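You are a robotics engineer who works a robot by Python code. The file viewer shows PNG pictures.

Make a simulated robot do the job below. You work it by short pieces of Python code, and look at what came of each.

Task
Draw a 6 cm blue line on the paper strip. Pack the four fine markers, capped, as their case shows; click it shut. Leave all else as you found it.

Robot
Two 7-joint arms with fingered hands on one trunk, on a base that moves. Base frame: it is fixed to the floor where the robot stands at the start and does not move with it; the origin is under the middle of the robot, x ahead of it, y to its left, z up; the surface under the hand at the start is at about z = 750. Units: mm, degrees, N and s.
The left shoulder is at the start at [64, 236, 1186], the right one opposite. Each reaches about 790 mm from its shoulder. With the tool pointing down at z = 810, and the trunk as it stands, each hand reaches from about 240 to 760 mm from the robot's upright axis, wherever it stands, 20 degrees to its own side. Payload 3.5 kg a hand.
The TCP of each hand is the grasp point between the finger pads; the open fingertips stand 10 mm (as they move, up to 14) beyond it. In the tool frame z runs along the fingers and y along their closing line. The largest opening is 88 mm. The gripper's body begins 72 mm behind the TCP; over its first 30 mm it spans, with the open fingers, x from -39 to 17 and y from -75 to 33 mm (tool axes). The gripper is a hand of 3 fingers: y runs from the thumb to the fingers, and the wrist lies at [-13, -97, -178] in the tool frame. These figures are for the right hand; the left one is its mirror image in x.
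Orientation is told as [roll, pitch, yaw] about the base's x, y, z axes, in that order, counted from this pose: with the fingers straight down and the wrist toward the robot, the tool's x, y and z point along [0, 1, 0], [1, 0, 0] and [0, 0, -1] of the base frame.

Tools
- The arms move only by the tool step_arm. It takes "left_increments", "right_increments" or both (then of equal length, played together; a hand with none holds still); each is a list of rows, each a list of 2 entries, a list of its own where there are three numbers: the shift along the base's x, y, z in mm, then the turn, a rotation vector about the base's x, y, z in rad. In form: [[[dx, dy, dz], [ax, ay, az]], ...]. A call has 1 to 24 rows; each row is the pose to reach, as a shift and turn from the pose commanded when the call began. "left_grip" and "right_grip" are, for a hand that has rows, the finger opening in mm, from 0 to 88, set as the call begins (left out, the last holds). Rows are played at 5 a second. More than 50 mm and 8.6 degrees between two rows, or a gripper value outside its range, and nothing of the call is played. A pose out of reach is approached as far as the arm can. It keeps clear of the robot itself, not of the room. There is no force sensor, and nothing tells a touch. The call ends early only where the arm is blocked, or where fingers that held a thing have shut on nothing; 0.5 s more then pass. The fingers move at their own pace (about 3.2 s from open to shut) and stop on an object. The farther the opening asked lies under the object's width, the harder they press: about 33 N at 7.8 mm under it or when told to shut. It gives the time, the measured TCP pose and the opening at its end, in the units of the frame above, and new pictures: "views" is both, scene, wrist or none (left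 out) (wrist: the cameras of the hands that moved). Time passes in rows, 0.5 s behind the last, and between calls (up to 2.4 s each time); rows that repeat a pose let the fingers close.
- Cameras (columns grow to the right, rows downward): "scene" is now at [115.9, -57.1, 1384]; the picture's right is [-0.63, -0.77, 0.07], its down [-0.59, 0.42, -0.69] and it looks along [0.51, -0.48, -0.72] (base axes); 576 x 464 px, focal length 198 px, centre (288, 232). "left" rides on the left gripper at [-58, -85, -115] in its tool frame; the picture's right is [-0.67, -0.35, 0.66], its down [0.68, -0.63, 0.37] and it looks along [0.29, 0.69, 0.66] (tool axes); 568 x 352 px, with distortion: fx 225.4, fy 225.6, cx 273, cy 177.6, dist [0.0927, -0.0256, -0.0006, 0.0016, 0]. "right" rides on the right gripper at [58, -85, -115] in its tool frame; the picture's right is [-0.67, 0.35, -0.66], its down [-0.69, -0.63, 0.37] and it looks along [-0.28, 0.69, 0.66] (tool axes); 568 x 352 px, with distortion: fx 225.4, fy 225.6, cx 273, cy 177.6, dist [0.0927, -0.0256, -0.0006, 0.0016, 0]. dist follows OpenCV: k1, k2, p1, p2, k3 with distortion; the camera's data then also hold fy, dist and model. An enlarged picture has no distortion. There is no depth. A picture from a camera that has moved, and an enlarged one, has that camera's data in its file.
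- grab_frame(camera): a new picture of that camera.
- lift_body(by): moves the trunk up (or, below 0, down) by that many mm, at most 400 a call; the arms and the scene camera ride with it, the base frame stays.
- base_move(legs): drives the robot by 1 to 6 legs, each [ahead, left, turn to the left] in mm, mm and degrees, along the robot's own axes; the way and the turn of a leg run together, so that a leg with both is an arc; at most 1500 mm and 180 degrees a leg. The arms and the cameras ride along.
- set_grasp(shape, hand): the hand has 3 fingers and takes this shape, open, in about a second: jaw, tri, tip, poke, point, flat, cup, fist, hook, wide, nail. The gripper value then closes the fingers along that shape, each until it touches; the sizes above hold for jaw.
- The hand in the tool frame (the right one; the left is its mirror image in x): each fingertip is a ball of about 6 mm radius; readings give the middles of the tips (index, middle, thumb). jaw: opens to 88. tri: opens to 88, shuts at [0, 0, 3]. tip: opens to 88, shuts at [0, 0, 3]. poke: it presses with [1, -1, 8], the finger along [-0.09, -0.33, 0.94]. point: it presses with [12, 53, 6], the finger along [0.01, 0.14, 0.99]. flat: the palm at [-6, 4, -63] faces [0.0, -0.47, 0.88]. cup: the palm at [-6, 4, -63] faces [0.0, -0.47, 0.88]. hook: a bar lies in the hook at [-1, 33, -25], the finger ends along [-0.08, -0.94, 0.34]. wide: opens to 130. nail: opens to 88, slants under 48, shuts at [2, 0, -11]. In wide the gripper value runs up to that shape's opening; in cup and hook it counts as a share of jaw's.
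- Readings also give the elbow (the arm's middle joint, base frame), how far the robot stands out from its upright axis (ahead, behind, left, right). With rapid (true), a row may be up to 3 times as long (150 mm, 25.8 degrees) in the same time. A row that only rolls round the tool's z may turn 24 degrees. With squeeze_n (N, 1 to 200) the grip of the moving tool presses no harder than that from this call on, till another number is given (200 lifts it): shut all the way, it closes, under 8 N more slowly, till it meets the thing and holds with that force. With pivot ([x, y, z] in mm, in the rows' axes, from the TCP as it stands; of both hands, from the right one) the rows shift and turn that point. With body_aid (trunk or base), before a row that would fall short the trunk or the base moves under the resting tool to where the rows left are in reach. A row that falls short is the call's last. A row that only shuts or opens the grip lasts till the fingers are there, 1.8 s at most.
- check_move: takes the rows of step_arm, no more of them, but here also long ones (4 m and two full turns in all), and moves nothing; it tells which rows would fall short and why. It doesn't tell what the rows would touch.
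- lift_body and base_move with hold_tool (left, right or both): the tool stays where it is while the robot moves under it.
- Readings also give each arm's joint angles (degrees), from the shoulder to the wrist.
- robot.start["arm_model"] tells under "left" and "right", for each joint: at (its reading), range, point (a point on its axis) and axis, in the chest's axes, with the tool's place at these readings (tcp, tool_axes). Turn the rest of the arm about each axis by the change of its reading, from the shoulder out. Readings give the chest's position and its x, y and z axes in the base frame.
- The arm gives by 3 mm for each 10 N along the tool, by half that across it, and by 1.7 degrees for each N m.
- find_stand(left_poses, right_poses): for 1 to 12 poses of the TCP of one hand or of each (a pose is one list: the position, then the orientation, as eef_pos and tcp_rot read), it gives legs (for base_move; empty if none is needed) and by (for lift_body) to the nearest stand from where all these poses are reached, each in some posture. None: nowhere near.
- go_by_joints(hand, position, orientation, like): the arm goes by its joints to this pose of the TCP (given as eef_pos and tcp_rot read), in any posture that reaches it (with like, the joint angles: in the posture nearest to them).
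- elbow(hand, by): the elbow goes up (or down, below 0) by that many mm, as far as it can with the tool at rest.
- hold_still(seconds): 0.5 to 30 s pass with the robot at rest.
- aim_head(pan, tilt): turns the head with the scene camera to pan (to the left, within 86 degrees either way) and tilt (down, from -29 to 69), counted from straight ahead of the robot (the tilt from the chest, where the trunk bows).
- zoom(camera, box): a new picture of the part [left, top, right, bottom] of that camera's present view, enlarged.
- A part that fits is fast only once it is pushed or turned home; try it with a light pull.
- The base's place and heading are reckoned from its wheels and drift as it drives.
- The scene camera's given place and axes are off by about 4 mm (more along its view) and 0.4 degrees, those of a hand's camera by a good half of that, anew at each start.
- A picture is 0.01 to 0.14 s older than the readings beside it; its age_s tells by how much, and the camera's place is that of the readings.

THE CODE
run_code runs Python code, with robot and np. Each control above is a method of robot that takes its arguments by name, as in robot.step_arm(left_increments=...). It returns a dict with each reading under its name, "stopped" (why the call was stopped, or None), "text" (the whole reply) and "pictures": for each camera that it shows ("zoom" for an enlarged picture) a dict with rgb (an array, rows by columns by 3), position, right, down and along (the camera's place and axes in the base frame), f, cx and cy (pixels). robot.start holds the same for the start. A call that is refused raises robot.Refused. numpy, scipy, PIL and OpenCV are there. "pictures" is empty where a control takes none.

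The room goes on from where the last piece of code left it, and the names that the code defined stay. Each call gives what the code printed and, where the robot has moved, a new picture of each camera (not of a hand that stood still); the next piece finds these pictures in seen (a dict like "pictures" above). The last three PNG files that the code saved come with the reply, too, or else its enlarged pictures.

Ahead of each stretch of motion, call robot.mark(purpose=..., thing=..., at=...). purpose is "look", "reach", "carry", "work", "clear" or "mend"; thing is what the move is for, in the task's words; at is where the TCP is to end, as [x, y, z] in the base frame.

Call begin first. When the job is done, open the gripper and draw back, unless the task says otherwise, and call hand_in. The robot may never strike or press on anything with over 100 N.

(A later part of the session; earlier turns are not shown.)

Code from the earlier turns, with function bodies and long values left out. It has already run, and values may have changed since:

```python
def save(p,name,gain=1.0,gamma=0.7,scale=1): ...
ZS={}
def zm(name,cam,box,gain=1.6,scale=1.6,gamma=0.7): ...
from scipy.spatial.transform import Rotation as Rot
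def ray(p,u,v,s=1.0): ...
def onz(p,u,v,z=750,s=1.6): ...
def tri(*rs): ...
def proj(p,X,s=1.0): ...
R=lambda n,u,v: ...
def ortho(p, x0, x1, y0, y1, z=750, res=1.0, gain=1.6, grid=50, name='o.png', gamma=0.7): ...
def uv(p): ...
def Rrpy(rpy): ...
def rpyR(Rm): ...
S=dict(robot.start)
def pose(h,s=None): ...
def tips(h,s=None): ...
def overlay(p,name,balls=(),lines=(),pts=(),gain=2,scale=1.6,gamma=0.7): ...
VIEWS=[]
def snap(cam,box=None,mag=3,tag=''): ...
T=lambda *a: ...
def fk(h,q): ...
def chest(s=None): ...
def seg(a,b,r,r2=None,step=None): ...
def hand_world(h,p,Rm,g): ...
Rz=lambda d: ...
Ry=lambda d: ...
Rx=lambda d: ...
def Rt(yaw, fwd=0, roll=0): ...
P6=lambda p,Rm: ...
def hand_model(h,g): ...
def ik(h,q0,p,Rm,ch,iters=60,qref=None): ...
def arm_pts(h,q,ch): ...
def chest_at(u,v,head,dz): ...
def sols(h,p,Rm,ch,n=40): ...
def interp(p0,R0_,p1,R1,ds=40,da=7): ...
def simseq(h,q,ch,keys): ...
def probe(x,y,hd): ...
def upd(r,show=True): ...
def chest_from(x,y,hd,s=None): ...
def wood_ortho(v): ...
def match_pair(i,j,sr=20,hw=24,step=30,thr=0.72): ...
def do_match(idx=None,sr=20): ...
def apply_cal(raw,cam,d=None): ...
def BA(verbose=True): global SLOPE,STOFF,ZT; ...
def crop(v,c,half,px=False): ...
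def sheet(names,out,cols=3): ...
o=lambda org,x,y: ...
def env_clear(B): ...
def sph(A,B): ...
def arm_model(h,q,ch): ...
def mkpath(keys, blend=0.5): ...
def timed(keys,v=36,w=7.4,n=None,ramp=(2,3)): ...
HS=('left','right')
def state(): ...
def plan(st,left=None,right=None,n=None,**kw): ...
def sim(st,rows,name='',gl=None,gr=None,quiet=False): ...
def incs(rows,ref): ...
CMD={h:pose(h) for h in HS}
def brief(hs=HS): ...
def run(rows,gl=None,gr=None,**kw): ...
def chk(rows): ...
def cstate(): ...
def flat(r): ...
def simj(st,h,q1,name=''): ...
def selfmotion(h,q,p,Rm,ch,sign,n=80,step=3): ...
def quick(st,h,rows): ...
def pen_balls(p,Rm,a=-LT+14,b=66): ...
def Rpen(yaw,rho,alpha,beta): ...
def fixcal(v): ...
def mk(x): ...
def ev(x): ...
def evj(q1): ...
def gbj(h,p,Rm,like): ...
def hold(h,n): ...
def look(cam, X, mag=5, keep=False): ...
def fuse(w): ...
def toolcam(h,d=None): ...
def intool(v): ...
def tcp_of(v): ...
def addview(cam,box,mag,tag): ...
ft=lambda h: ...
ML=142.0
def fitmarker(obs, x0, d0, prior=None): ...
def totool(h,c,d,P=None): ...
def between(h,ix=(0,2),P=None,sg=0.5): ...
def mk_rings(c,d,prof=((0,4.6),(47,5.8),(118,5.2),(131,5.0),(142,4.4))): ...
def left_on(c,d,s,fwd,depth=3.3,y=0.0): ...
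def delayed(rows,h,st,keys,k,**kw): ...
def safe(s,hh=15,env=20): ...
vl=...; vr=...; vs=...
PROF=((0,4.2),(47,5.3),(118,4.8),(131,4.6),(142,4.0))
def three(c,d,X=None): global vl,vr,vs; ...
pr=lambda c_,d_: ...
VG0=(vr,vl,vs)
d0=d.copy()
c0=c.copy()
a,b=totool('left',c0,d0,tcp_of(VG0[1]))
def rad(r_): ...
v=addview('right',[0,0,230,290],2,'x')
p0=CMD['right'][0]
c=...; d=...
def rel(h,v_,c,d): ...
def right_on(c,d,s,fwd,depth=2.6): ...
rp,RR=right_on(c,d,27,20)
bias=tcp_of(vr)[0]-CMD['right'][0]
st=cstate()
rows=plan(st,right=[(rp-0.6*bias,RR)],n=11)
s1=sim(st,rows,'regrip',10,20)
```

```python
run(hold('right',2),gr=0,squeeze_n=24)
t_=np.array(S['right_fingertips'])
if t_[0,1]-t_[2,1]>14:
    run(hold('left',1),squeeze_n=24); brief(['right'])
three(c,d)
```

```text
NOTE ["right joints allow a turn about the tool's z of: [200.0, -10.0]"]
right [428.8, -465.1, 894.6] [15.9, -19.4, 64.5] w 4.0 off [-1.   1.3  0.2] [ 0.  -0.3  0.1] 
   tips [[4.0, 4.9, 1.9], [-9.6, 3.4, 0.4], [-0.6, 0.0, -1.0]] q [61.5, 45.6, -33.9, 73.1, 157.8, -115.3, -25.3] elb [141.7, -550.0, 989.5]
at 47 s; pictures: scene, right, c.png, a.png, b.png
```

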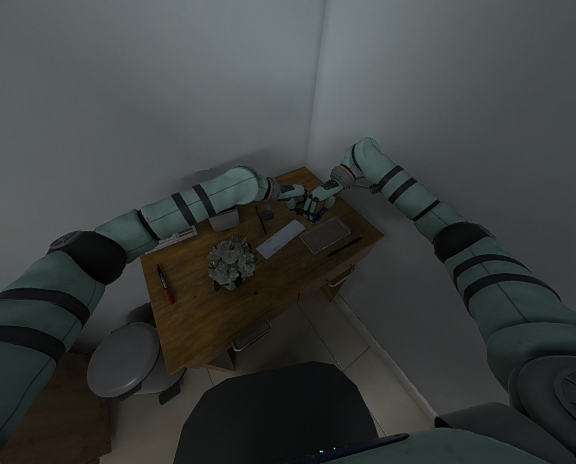

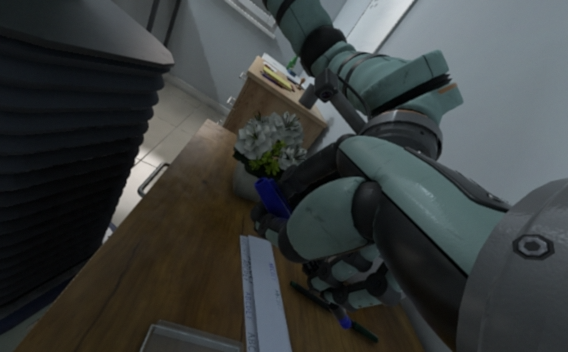

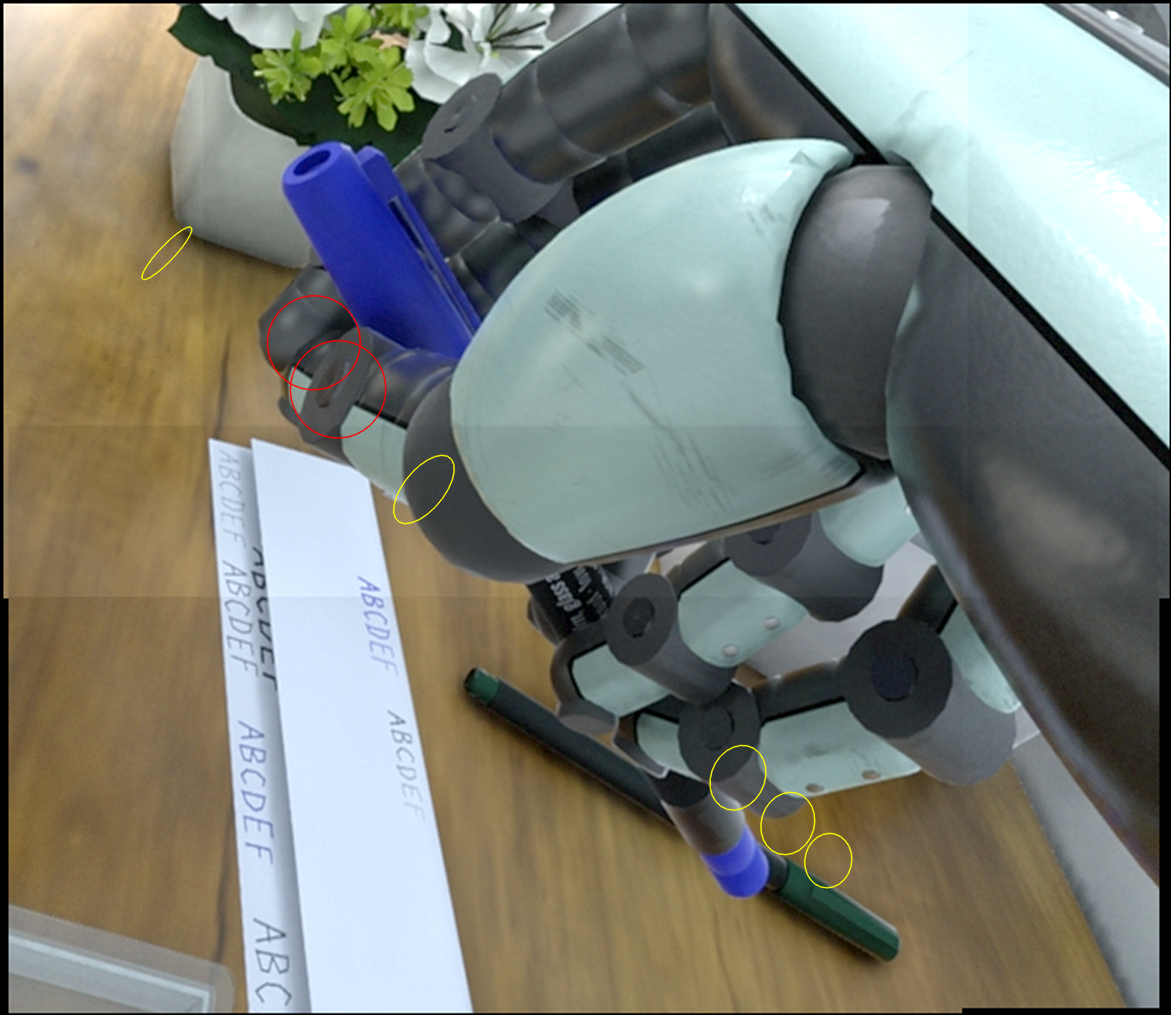

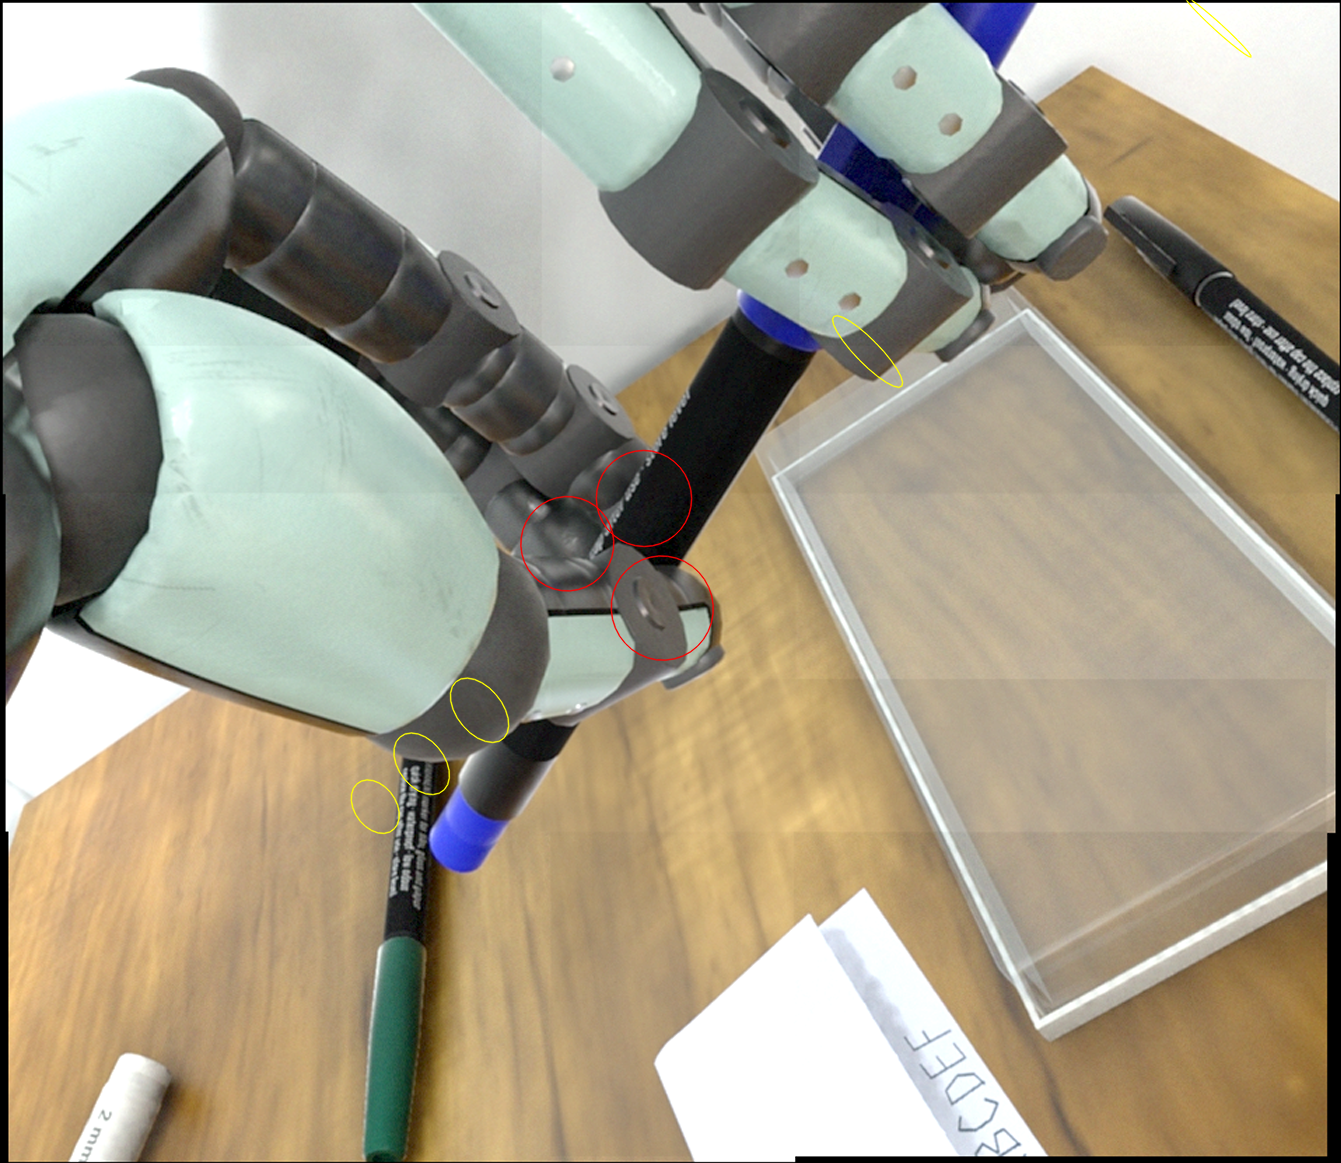

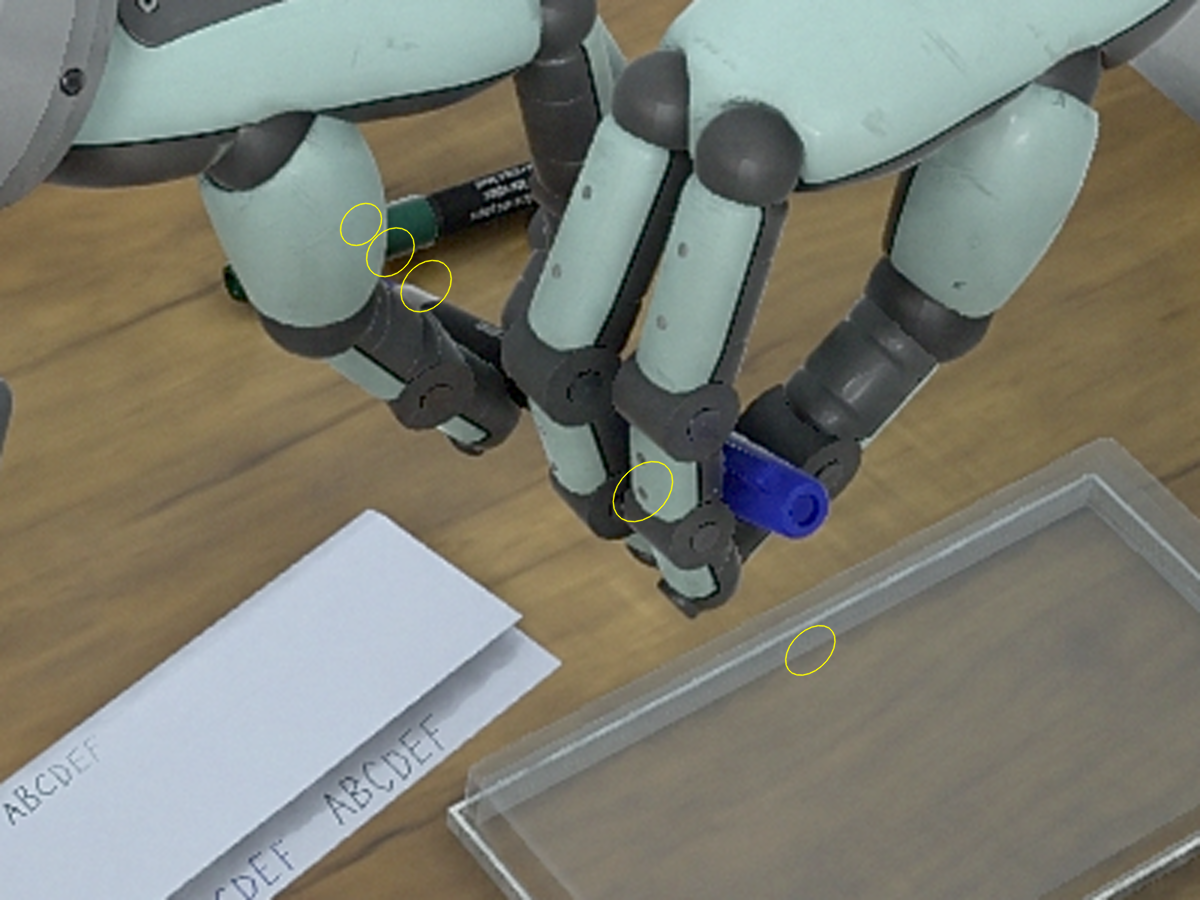

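```python
c,d=fitmarker([(ray(vr,314,165,1.7),0,.5),(ray(vr,741,872,1.7),ML,.6),(ray(vl,458,848,1.4),ML,.5),(ray(vl,778,322,1.4),47.5,.6),(ray(vs,803,510,3),0,.6)],c,d)
print(c,d*100); rel('left',vl,c,d); a,b=rel('right',vr,c,d)
Pr=tcp_of(vr); tt=lambda X:Pr[1].T@(X-Pr[0])
IP=tri(ray(vr,333,383,1.7),ray(vs,828,472,3)); PIP=tri(ray(vr,457,118,1.7),ray(vs,706,428,3))
print('thumb IP disc',tt(IP[0]),IP[1],'index PIP disc',tt(PIP[0]),PIP[1])
def onx(r_,x):
    o,e=tt(r_[0]),Pr[1].T@r_[1]; return o+e*(x-o[0])/e[0]
for n,px,x in [('IP',(802,443),0),('DIP',(684,535),4),('PIP',(678,410),4),('thumbMCP',(925,310),0),('IPdisc',(828,472),8),('DIPdisc',(706,541),11),('PIPdisc',(706,428),12)]: print(n,onx(ray(vs,*px,3),x))
print('cap at x=0',a+b*(0-a[0])/b[0],'x=4',a+b*(4-a[0])/b[0],'x=-9',a+b*(-9-a[0])/b[0])
overlay(crop(vs,c+25*d,(70,60)),'b.png',balls=[(t,6) for t in tips('right')],lines=mk_rings(c,d,((0,4.2),(25,5.3))),scale=9,gain=3.5)
```

```text
fit resid 1.66
[ 412.4 -459.   921. ] [ 81.7 -28.7 -50. ]
left [-79.9   2.5 -25.4] [94.9 -4.8 31.2] [(82.1, array([-1. ,  8.1,  4.2])), (92.8, array([ 0.8, 10.5, -0.8])), (85.8, array([-0.8, -6.8,  1.3]))]
right [ 23.1   7.4 -19. ] [-96.6  -8.   24.6] [(23.8, array([ 3.9, -0.6, 15. ])), (36.7, array([ 2.7, -1.1, 10.3])), (27.9, array([ 3.3, -5.2, 11.1]))]
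thumb IP disc [  7.1 -10.3 -15.6] [0.6, 0.6] index PIP disc [ 14.3  21.3 -27.5] [0.3, 0.3]
IP [  0.   -9.4 -17.2]
DIP [ 4.  10.2 -4.3]
PIP [  4.   18.8 -25. ]
thumbMCP [  0.  -23.7 -39.3]
IPdisc [  8.   -8.8 -16.7]
DIPdisc [11.  12.  -7.3]
PIPdisc [ 12.   19.6 -26.5]
cap at x=0 [  0.    5.5 -13.1] x=4 [  4.    5.8 -14.1] x=-9 [ -9.    4.8 -10.8]
at 47 s; pictures: b.png
```

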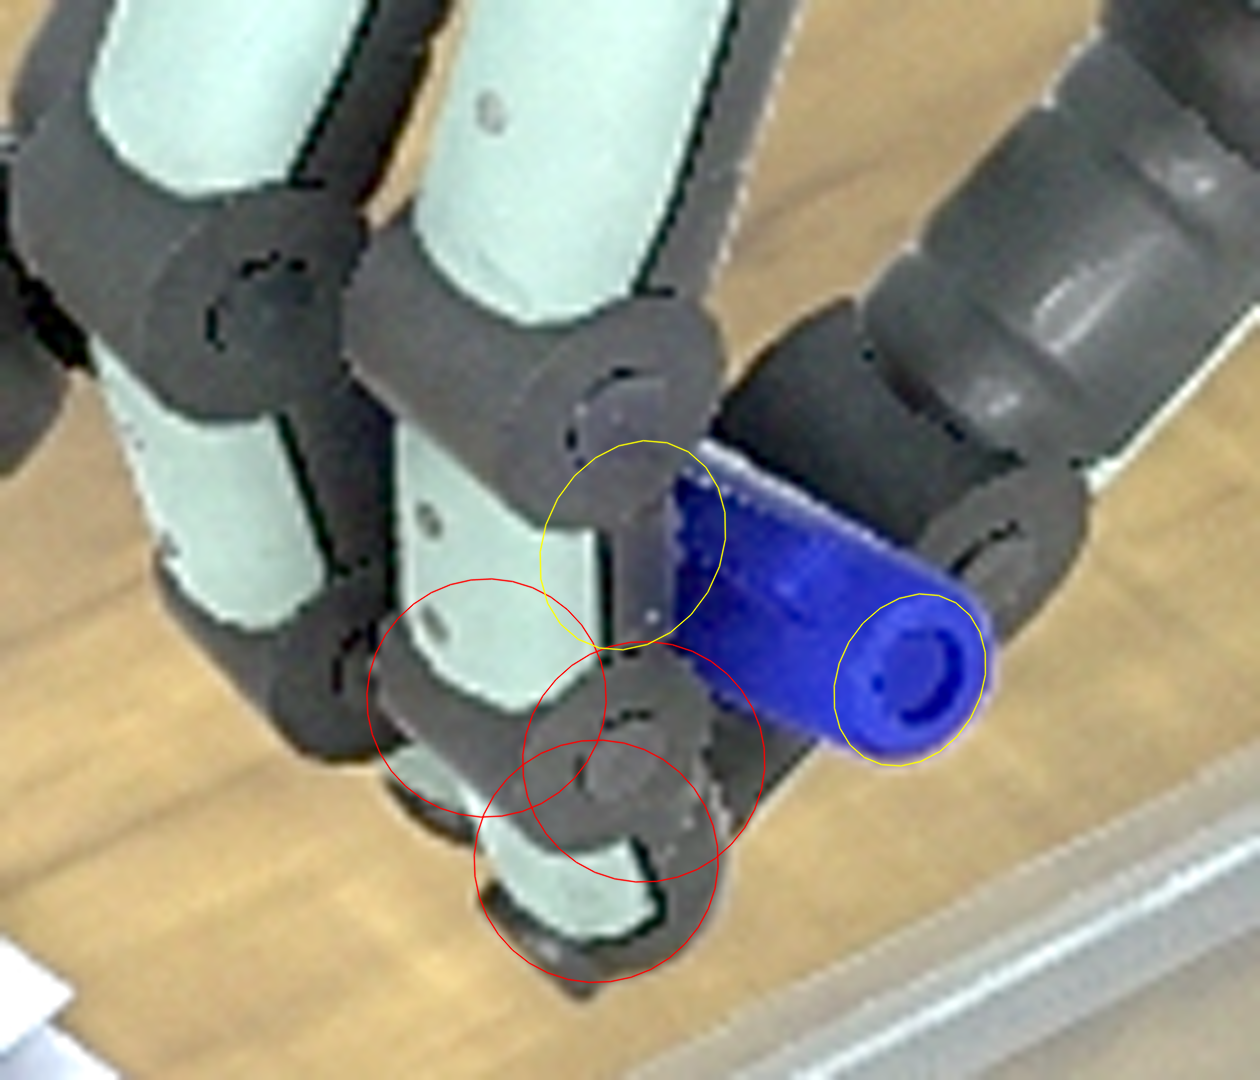

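```python
def rot_between(a,b):
    ax=np.cross(a,b); return Rot.from_rotvec(ax/np.linalg.norm(ax)*np.arctan2(np.linalg.norm(ax),a@b)).as_matrix()
Pl=tcp_of(vl); dn=Pl[1]@np.array([1,0.04,0.06]); dn/=np.linalg.norm(dn)
piv=c+86*d; Q=rot_between(d,dn)
rp=piv+Q@(CMD['right'][0]-piv); RR=Q@CMD['right'][1]; c=piv+Q@(c-piv); d=dn
st=cstate(); r1=timed([CMD['right'],(rp,RR)],n=5); r2=timed([(rp,RR),(rp-10*d,RR)],n=6,ramp=(1,1))
rows={'right':r1+r2}; s1=sim(st,rows,'pull',10,5)
if chk(rows) and safe(s1,5):
    robot.mark(purpose='work',thing='pull the cap off the blue fine marker',at=[float(x) for x in rp-10*d])
    G0={'left':CMD['left'],'right':(rp,RR)}
    run(rows); brief(['left']); three(c,d)
```

```text
== pull: 11 rows, hand-hand 13
  right err 0.1 dq 4 q [  51.   46.  -24.   85.  147. -107.  -38.] elb [ 104. -545.  958.] {'rwall': 68}
every row is in reach
NOTE ["right joints allow a turn about the tool's z of: [160.0, -30.0]"]
right [417.8, -463.4, 881.5] [-0.2, -20.6, 70.4] w 0.0 off [-0.5 -0.4  0.2] [0.2 0.1 0. ] 
   tips [[5.7, 4.2, 3.5], [-10.5, 2.9, 1.4], [-0.6, 1.2, 0.4]] q [51.0, 46.9, -24.3, 85.8, 147.0, -107.0, -37.2] elb [101.8, -544.9, 961.1]
left [480.7, -484.5, 880.7] [-12.6, -19.3, -101.2] w 1.8 off [-0.2 -0.2  0.9] [ 0.2 -0.1  0.1] 
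   tips [[-2.9, 6.6, 4.4], [10.4, 8.1, 3.1], [0.8, -8.5, 2.7]] q [79.0, 24.3, -61.7, 75.0, 99.9, -42.7, 1.8] elb [577.9, -61.2, 1011.8]
at 50 s; pictures: scene, right, c.png, a.png, b.png
```

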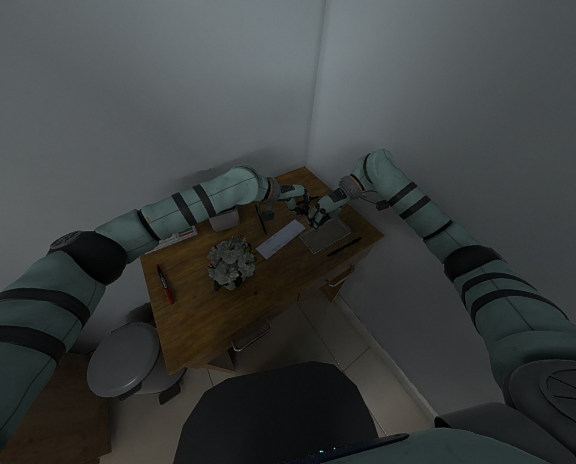

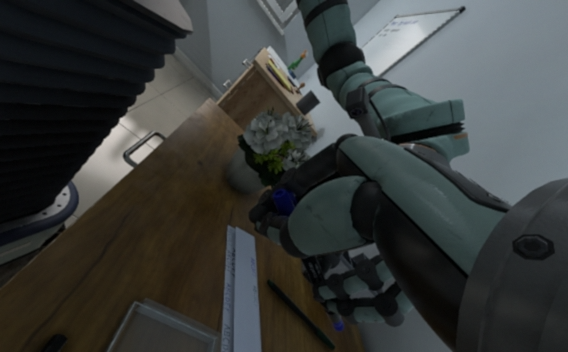

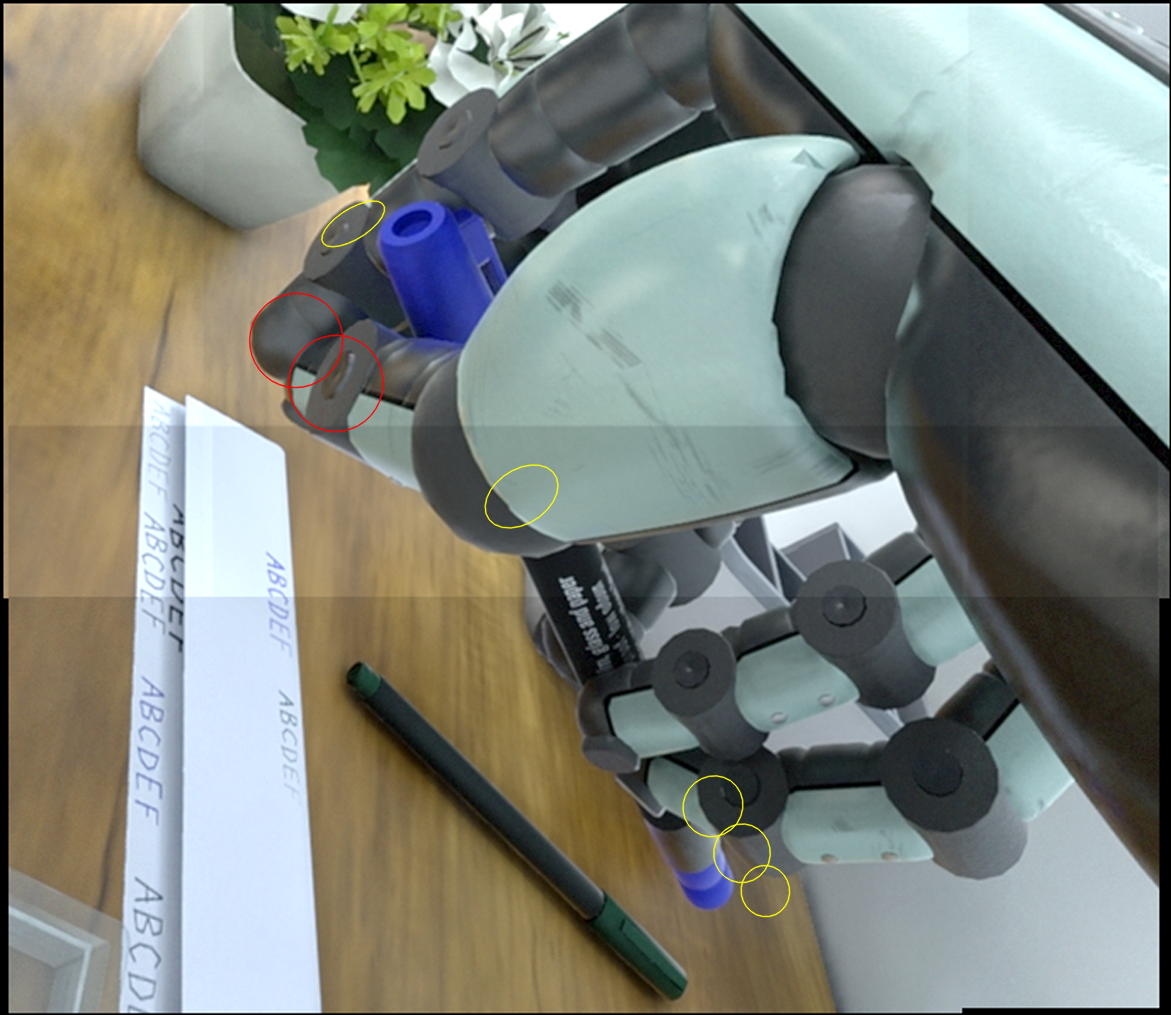

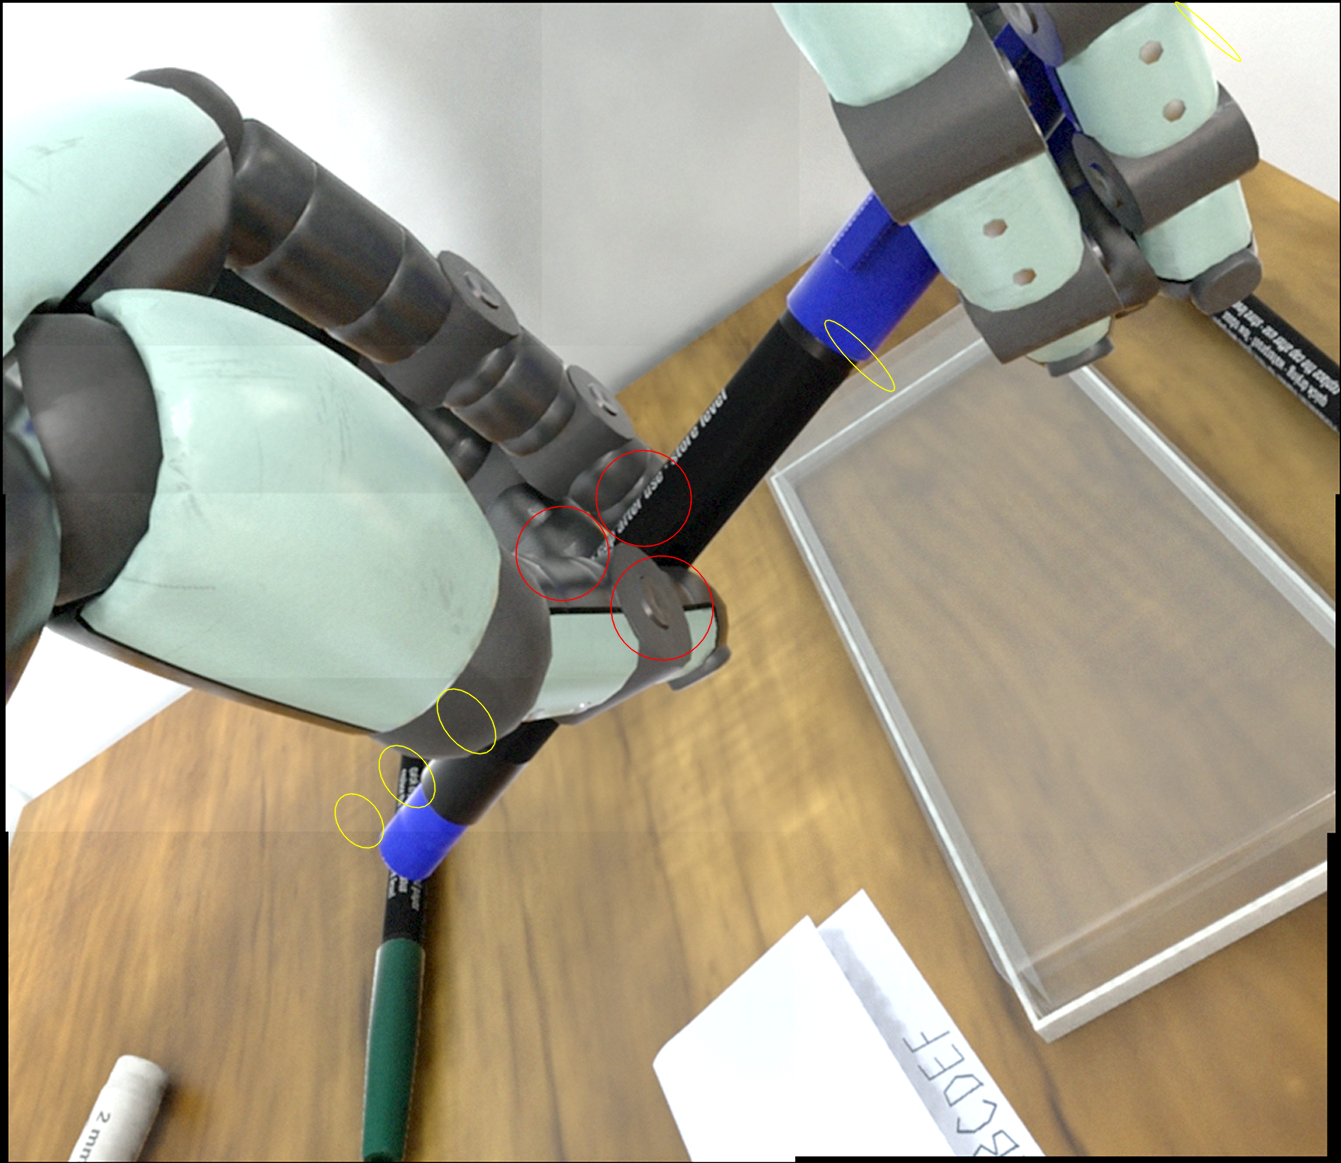

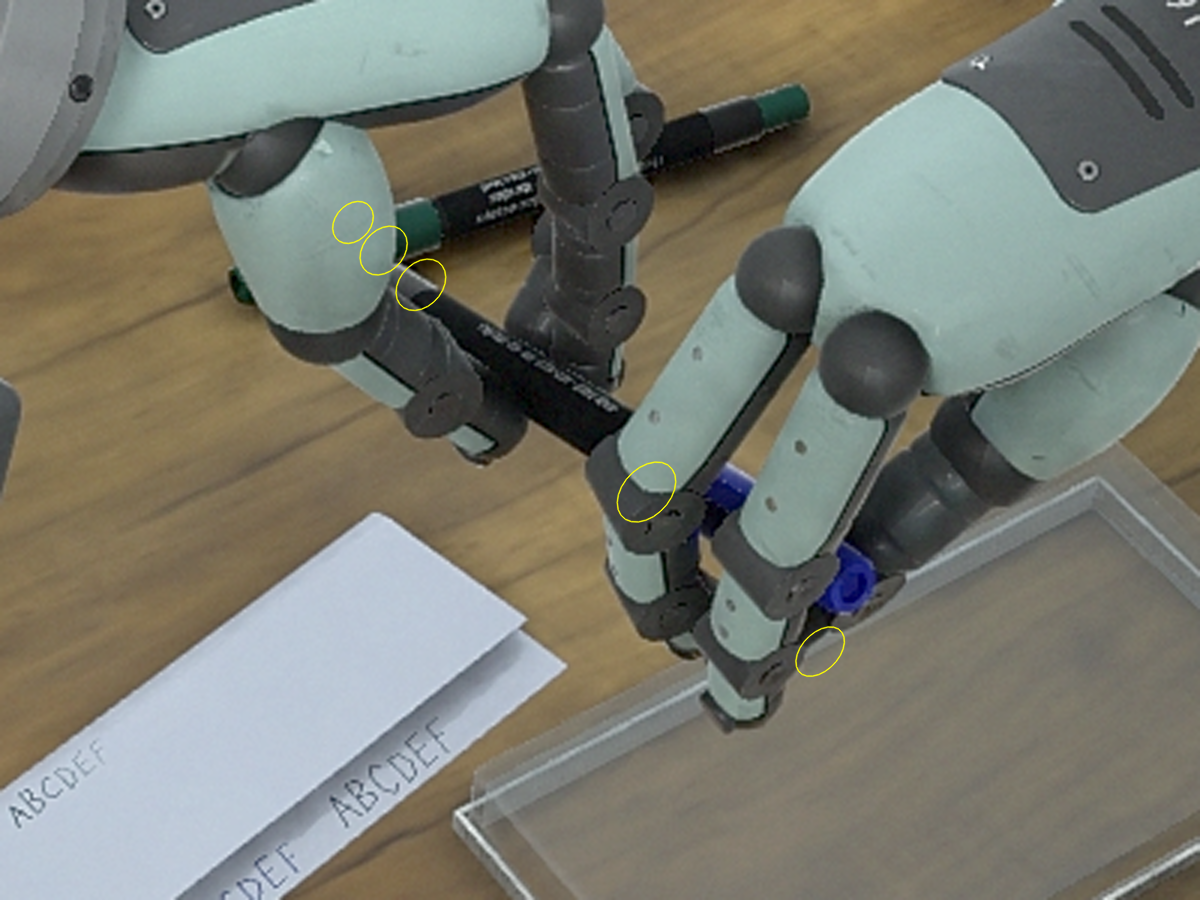

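```python
c,d=fitmarker([(ray(vr,412,223,1.7),0,.5),(ray(vr,708,886,1.7),ML,.6),(ray(vl,408,853,1.4),ML,.5),(ray(vl,824,330,1.4),47.5,.6),(ray(vs,853,585,3),0,.6),(ray(vs,570,412,3),None,.8)],c,d)
print(c,d*100); rel('left',vl,c,d); a,b=rel('right',vr,c,d)
# expected relaxed pose: y-tilt springs back
Pl=tcp_of(vl); dn=Pl[1]@np.array([1,0.05,0.11]); dn/=np.linalg.norm(dn); cn=c+86*d-86*dn
for fw in (0,10,20):
    rp,RR=right_on(cn,dn,25,fw,3.5); st=cstate(); rows=plan(st,right=[(rp,RR)],n=6); s1=sim(st,rows,f'regrip{fw}',10,24)
```

```text
fit resid 1.33
[ 404.5 -463.2  907.7] [ 89.8 -24.9 -36.3]
left [-83.    3.2 -10.3] [98.7 -5.4 15.4] [(81.1, array([0.1, 7.7, 2.2])), (93.9, array([ 0.7,  9.9, -1. ])), (85.3, array([-0.4, -7.1, -0.1]))]
right [ 12.    5.4 -25.6] [-92.8  -6.4  36.6] [(16.6, array([ 9.1, -0.1, 23. ])), (30.9, array([ 6.2, -0.5, 15.7])), (21.5, array([ 7.4, -2.8, 18.1]))]
== regrip0: 7 rows, hand-hand 11
  right err 0.2 dq 5 q [  71.   46.  -44.   76.  151. -120.  -16.] elb [ 170. -553. 1026.] {'rwall': 65}
== regrip10: 6 rows, hand-hand 12
  right err 0.2 dq 5 q [  66.   46.  -40.   74.  155. -118.  -20.] elb [ 157. -553. 1010.] {'rwall': 66}
== regrip20: 6 rows, hand-hand 12
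  right err 0.1 dq 4 q [  62.   46.  -35.   71.  160. -116.  -24.] elb [ 146. -551.  993.] {'rwall': 67}
at 50 s; pictures: none, as the robot has not moved
```

```python
rp,RR=right_on(cn,dn,26,3,3.5); bias=tcp_of(vr)[0]-CMD['right'][0]
st=cstate(); rows=plan(st,right=[(rp-0.7*bias,RR)],n=7,ramp=(3,2)); rows['right']=[CMD['right']]*2+rows['right']; s1=sim(st,rows,'regrip',10,22)
if chk(rows) and safe(s1,8):
    robot.mark(purpose='mend',thing='cap of the blue fine marker, grip anew at the fingertips',at=[float(x) for x in rp])
    run(rows,gr=21,squeeze_n=14); brief(['left']); c,d=cn,dn; three(c,d)
```

```text
== regrip: 9 rows, hand-hand 10
  right err 0.2 dq 5 q [  70.   46.  -43.   75.  152. -119.  -18.] elb [ 167. -553. 1021.] {'rwall': 66}
every row is in reach
NOTE ["right joints allow a turn about the tool's z of: [150.0, -10.0]"]
right [428.3, -466.0, 897.6] [17.1, -2.9, 68.7] w 19.9 off [-1.2 -1.3  0.8] [ 0.1  0.3 -0. ] 
   tips [[5.0, 17.2, 3.2], [-9.7, 16.0, 2.8], [0.4, -17.2, 2.7]] q [70.0, 46.4, -43.2, 75.9, 152.8, -119.2, -16.8] elb [164.6, -555.8, 1022.3]
left [480.8, -484.2, 880.7] [-12.6, -19.4, -101.1] w 3.2 off [-0.1  0.1  0.9] [ 0.1 -0.1  0.2] 
   tips [[-2.9, 6.6, 4.4], [9.0, 9.8, 3.2], [1.1, -8.9, 2.0]] q [79.0, 24.4, -61.7, 75.0, 99.9, -42.7, 1.8] elb [577.9, -61.2, 1011.8]
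at 53 s; pictures: scene, right, c.png, a.png, b.png
```

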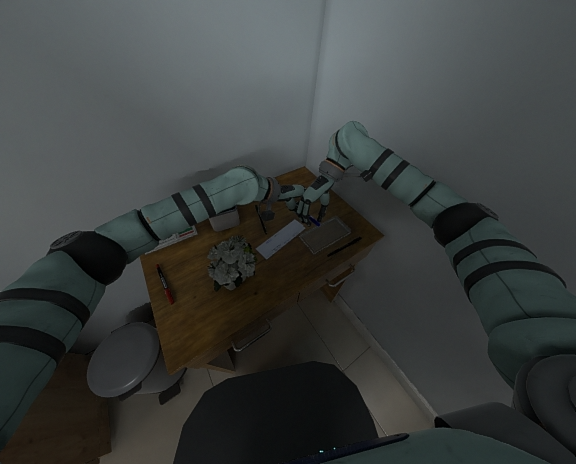

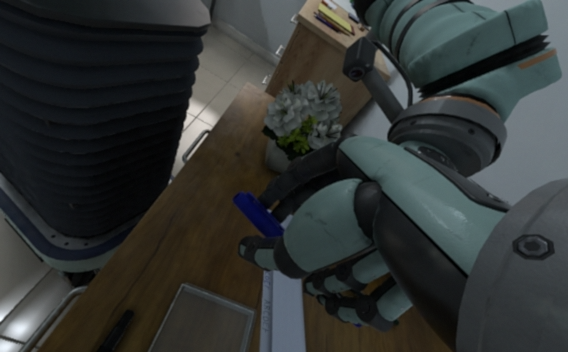

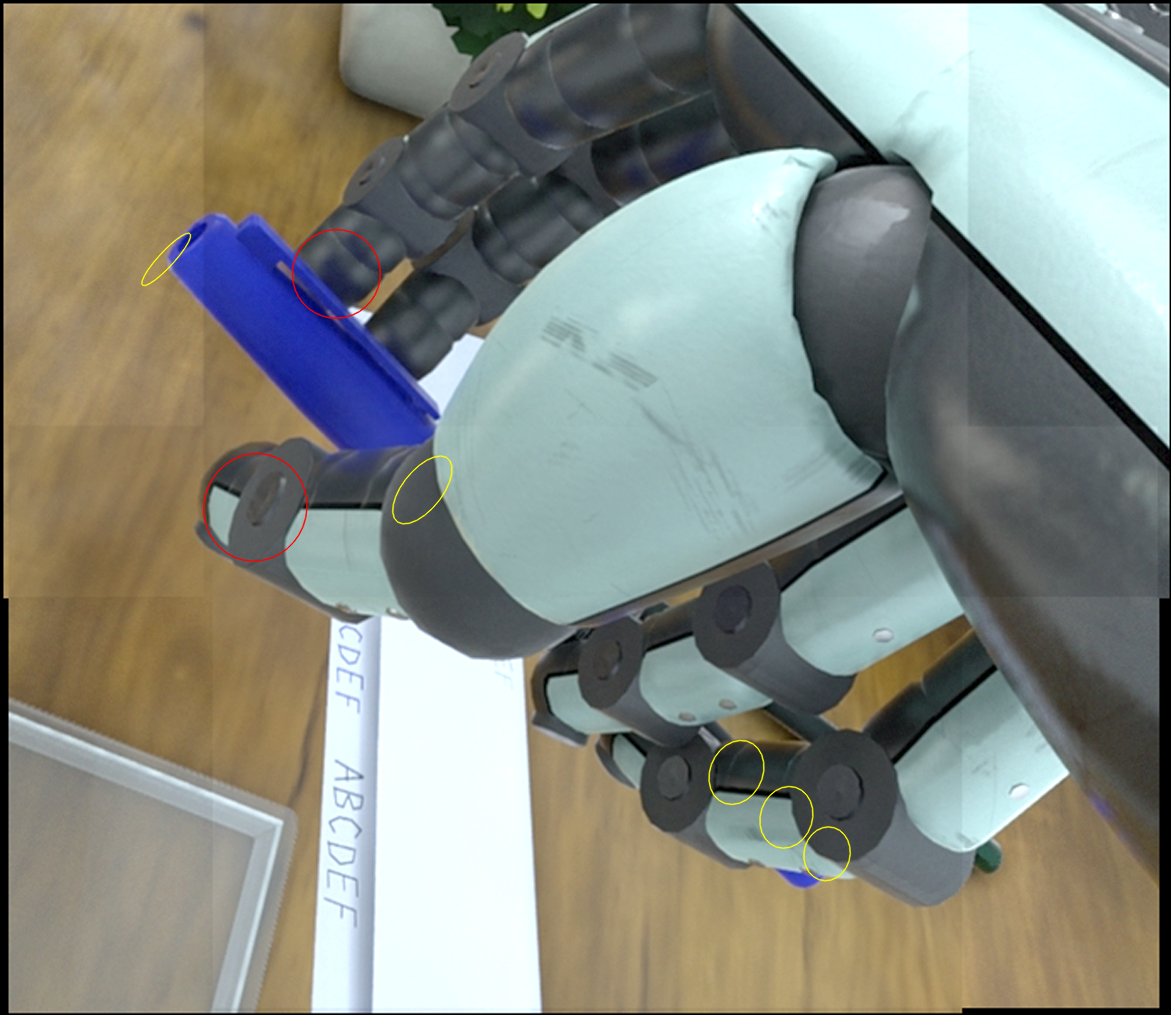

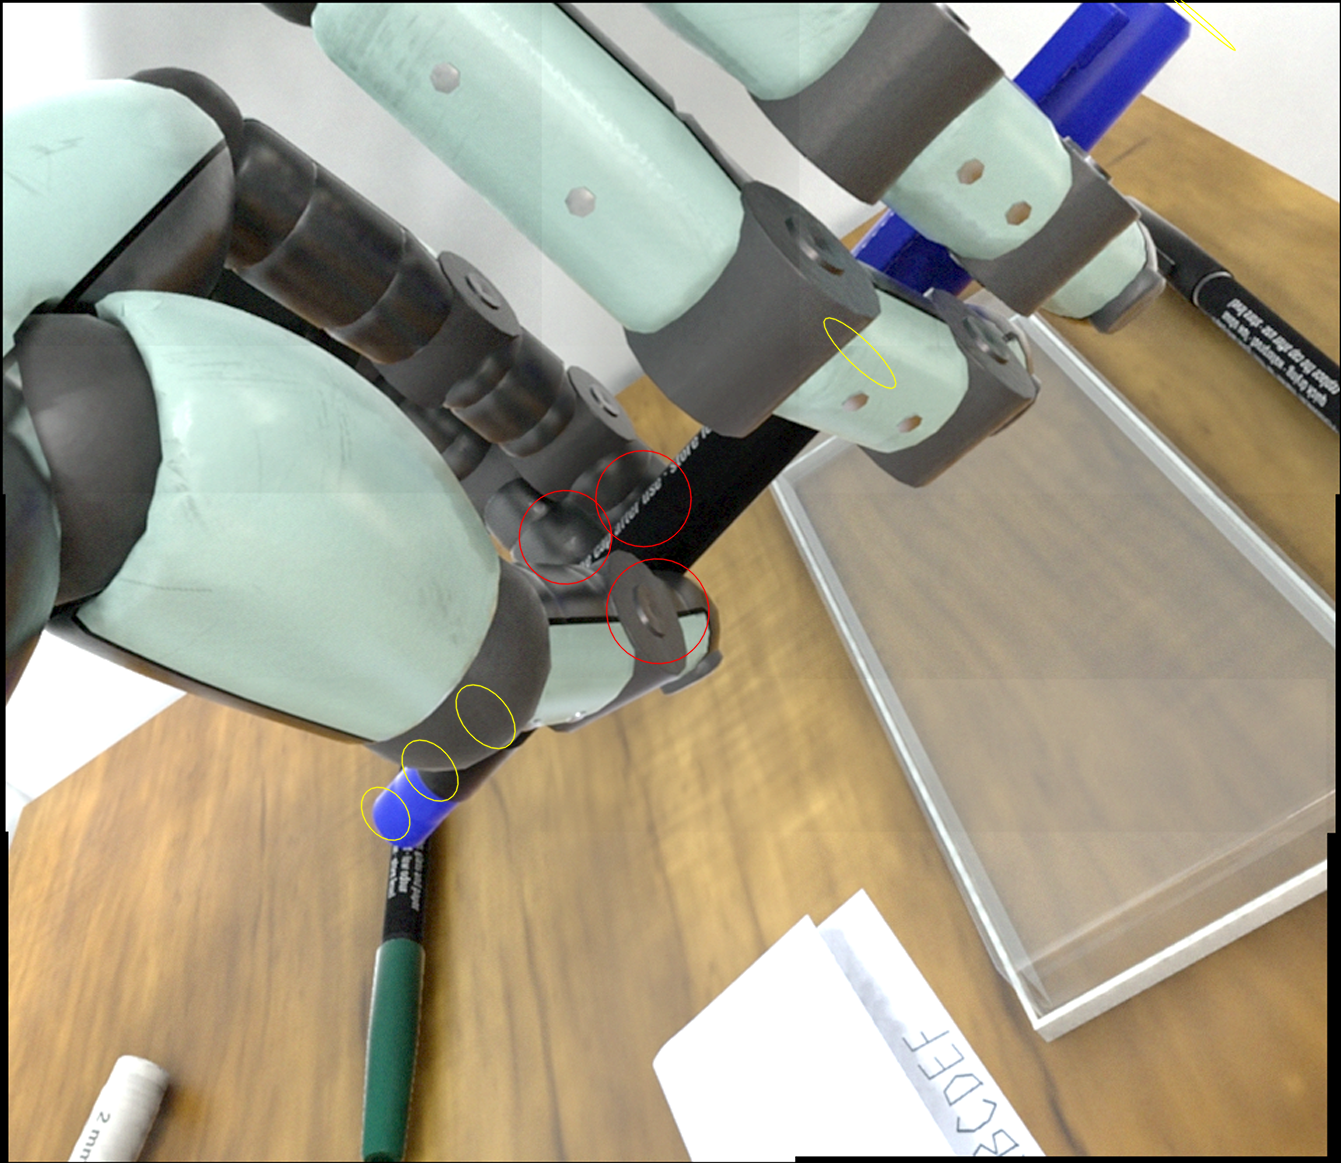

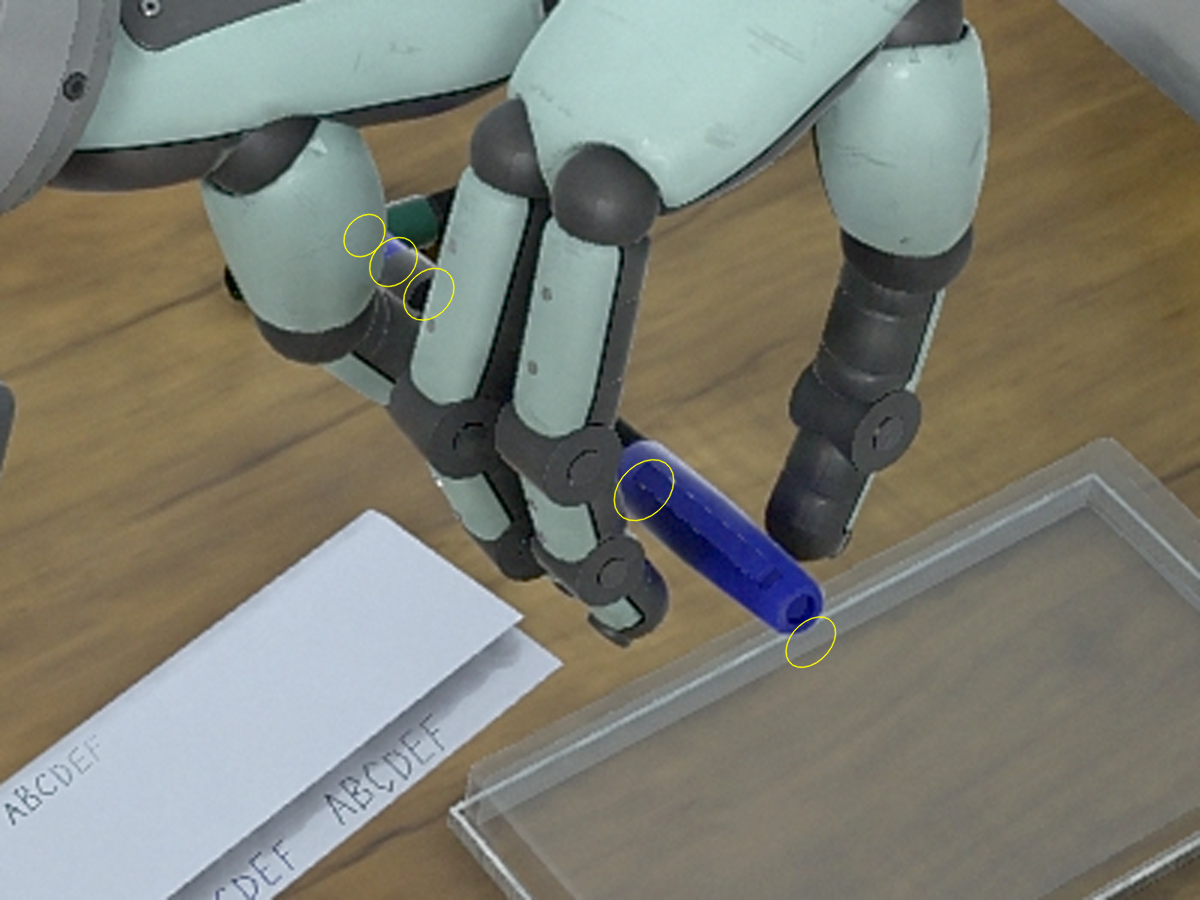

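```python
ML=141.0
c,d=fitmarker([(ray(vr,195,238,1.7),0,.5),(ray(vr,803,864,1.7),ML,.9),(ray(vl,398,823,1.4),ML,.5),(ray(vl,1160,0,1.4),0,.6),(ray(vs,801,608,3),0,.6),(ray(vs,645,470,3),47,.8),(ray(vs,408,275,3),None,1)],c,d)
print(c,d*100); rel('left',vl,c,d); a,b=rel('right',vr,c,d)
vt=intool(vr); pr=lambda c_,d_:np.r_[(c_-a)/1.0,(d_-b)/0.015]
a,b=fitmarker([(ray(vt,195,238,1.7),0,.3),(ray(vt,345,400,1.7),None,.4)],a,b,pr); m=a+b*(-a[0]/b[0]); print(m,b*100)
Q=rot_between(np.array([-1.,0,0]),b); Q=Rot.from_rotvec(Rot.from_matrix(Q).as_rotvec()*0.5).as_matrix()
rp=CMD['right'][0]+RR@(m-np.array([2,0,3.4])); RR=RR@Q
st=cstate(); rows=plan(st,right=[(rp,RR)],n=2,ramp=(0,0)); s1=sim(st,rows,'trim',10,20)
robot.mark(purpose='mend',thing='cap of the blue fine marker, grip anew at the fingertips',at=[float(x) for x in rp])
run(rows)
run(hold('right',2),gr=0,squeeze_n=13); brief(['left']); three(c,d)
```

```text
fit resid 1.64
[ 407.2 -455.9  906.3] [ 87.8 -33.6 -34.3]
left [-82.1  -4.2 -11.8] [98.6  3.7 16.5] [(81.1, array([-0.8,  7.8,  2.8])), (92.7, array([-0.3, 10.5, -0.4])), (84.1, array([ 0.3, -7.9, -0.1]))]
right [24.6  1.6 -1.1] [-99.9  -1.1   5.1] [(19.6, array([-0. , 15.8,  3.3])), (34.3, array([-0.1, 14.8,  2.1])), (24.6, array([  0.3, -18.5,   2.5]))]
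fit resid 0.96
[0.  1.  0.7] [-99.8  -2.4   6.1]
== trim: 2 rows, hand-hand 6
  right err 0.1 dq 2 q [  71.   45.  -44.   73.  154. -120.  -16.] elb [ 174. -551. 1026.] {'rwall': 75}
NOTE ["right joints allow a turn about the tool's z of: [140.0, -10.0]"]
right [432.3, -465.5, 899.7] [18.7, -2.6, 68.1] w 19.9 off [-0.1 -0.7  0.9] [-0.   0.1  0. ] 
   tips [[5.0, 17.2, 3.2], [-9.7, 16.0, 2.8], [0.4, -17.2, 2.7]] q [71.2, 45.9, -44.3, 74.1, 154.1, -120.1, -15.6] elb [169.2, -551.0, 1026.5]
NOTE ["right joints allow a turn about the tool's z of: [140.0, -10.0]"]
right [432.9, -464.6, 900.0] [18.5, -2.9, 68.0] w 6.5 off [0.5 0.2 1.2] [ 0.2 -0.1 -0.1] 
   tips [[4.3, 8.4, 3.1], [-9.0, 8.5, 4.0], [0.3, -10.6, 2.1]] q [71.3, 45.8, -44.3, 73.9, 154.1, -120.1, -15.7] elb [171.1, -551.9, 1026.5]
left [480.8, -484.3, 880.6] [-12.6, -19.4, -101.1] w 3.4 off [-0.1 -0.   0.8] [ 0.1 -0.1  0.2] 
   tips [[-2.9, 6.6, 4.4], [9.0, 9.8, 3.2], [1.1, -8.9, 2.0]] q [79.0, 24.3, -61.7, 75.0, 100.0, -42.7, 1.8] elb [577.9, -61.2, 1011.8]
at 55 s; pictures: scene, right, c.png, a.png, b.png
```

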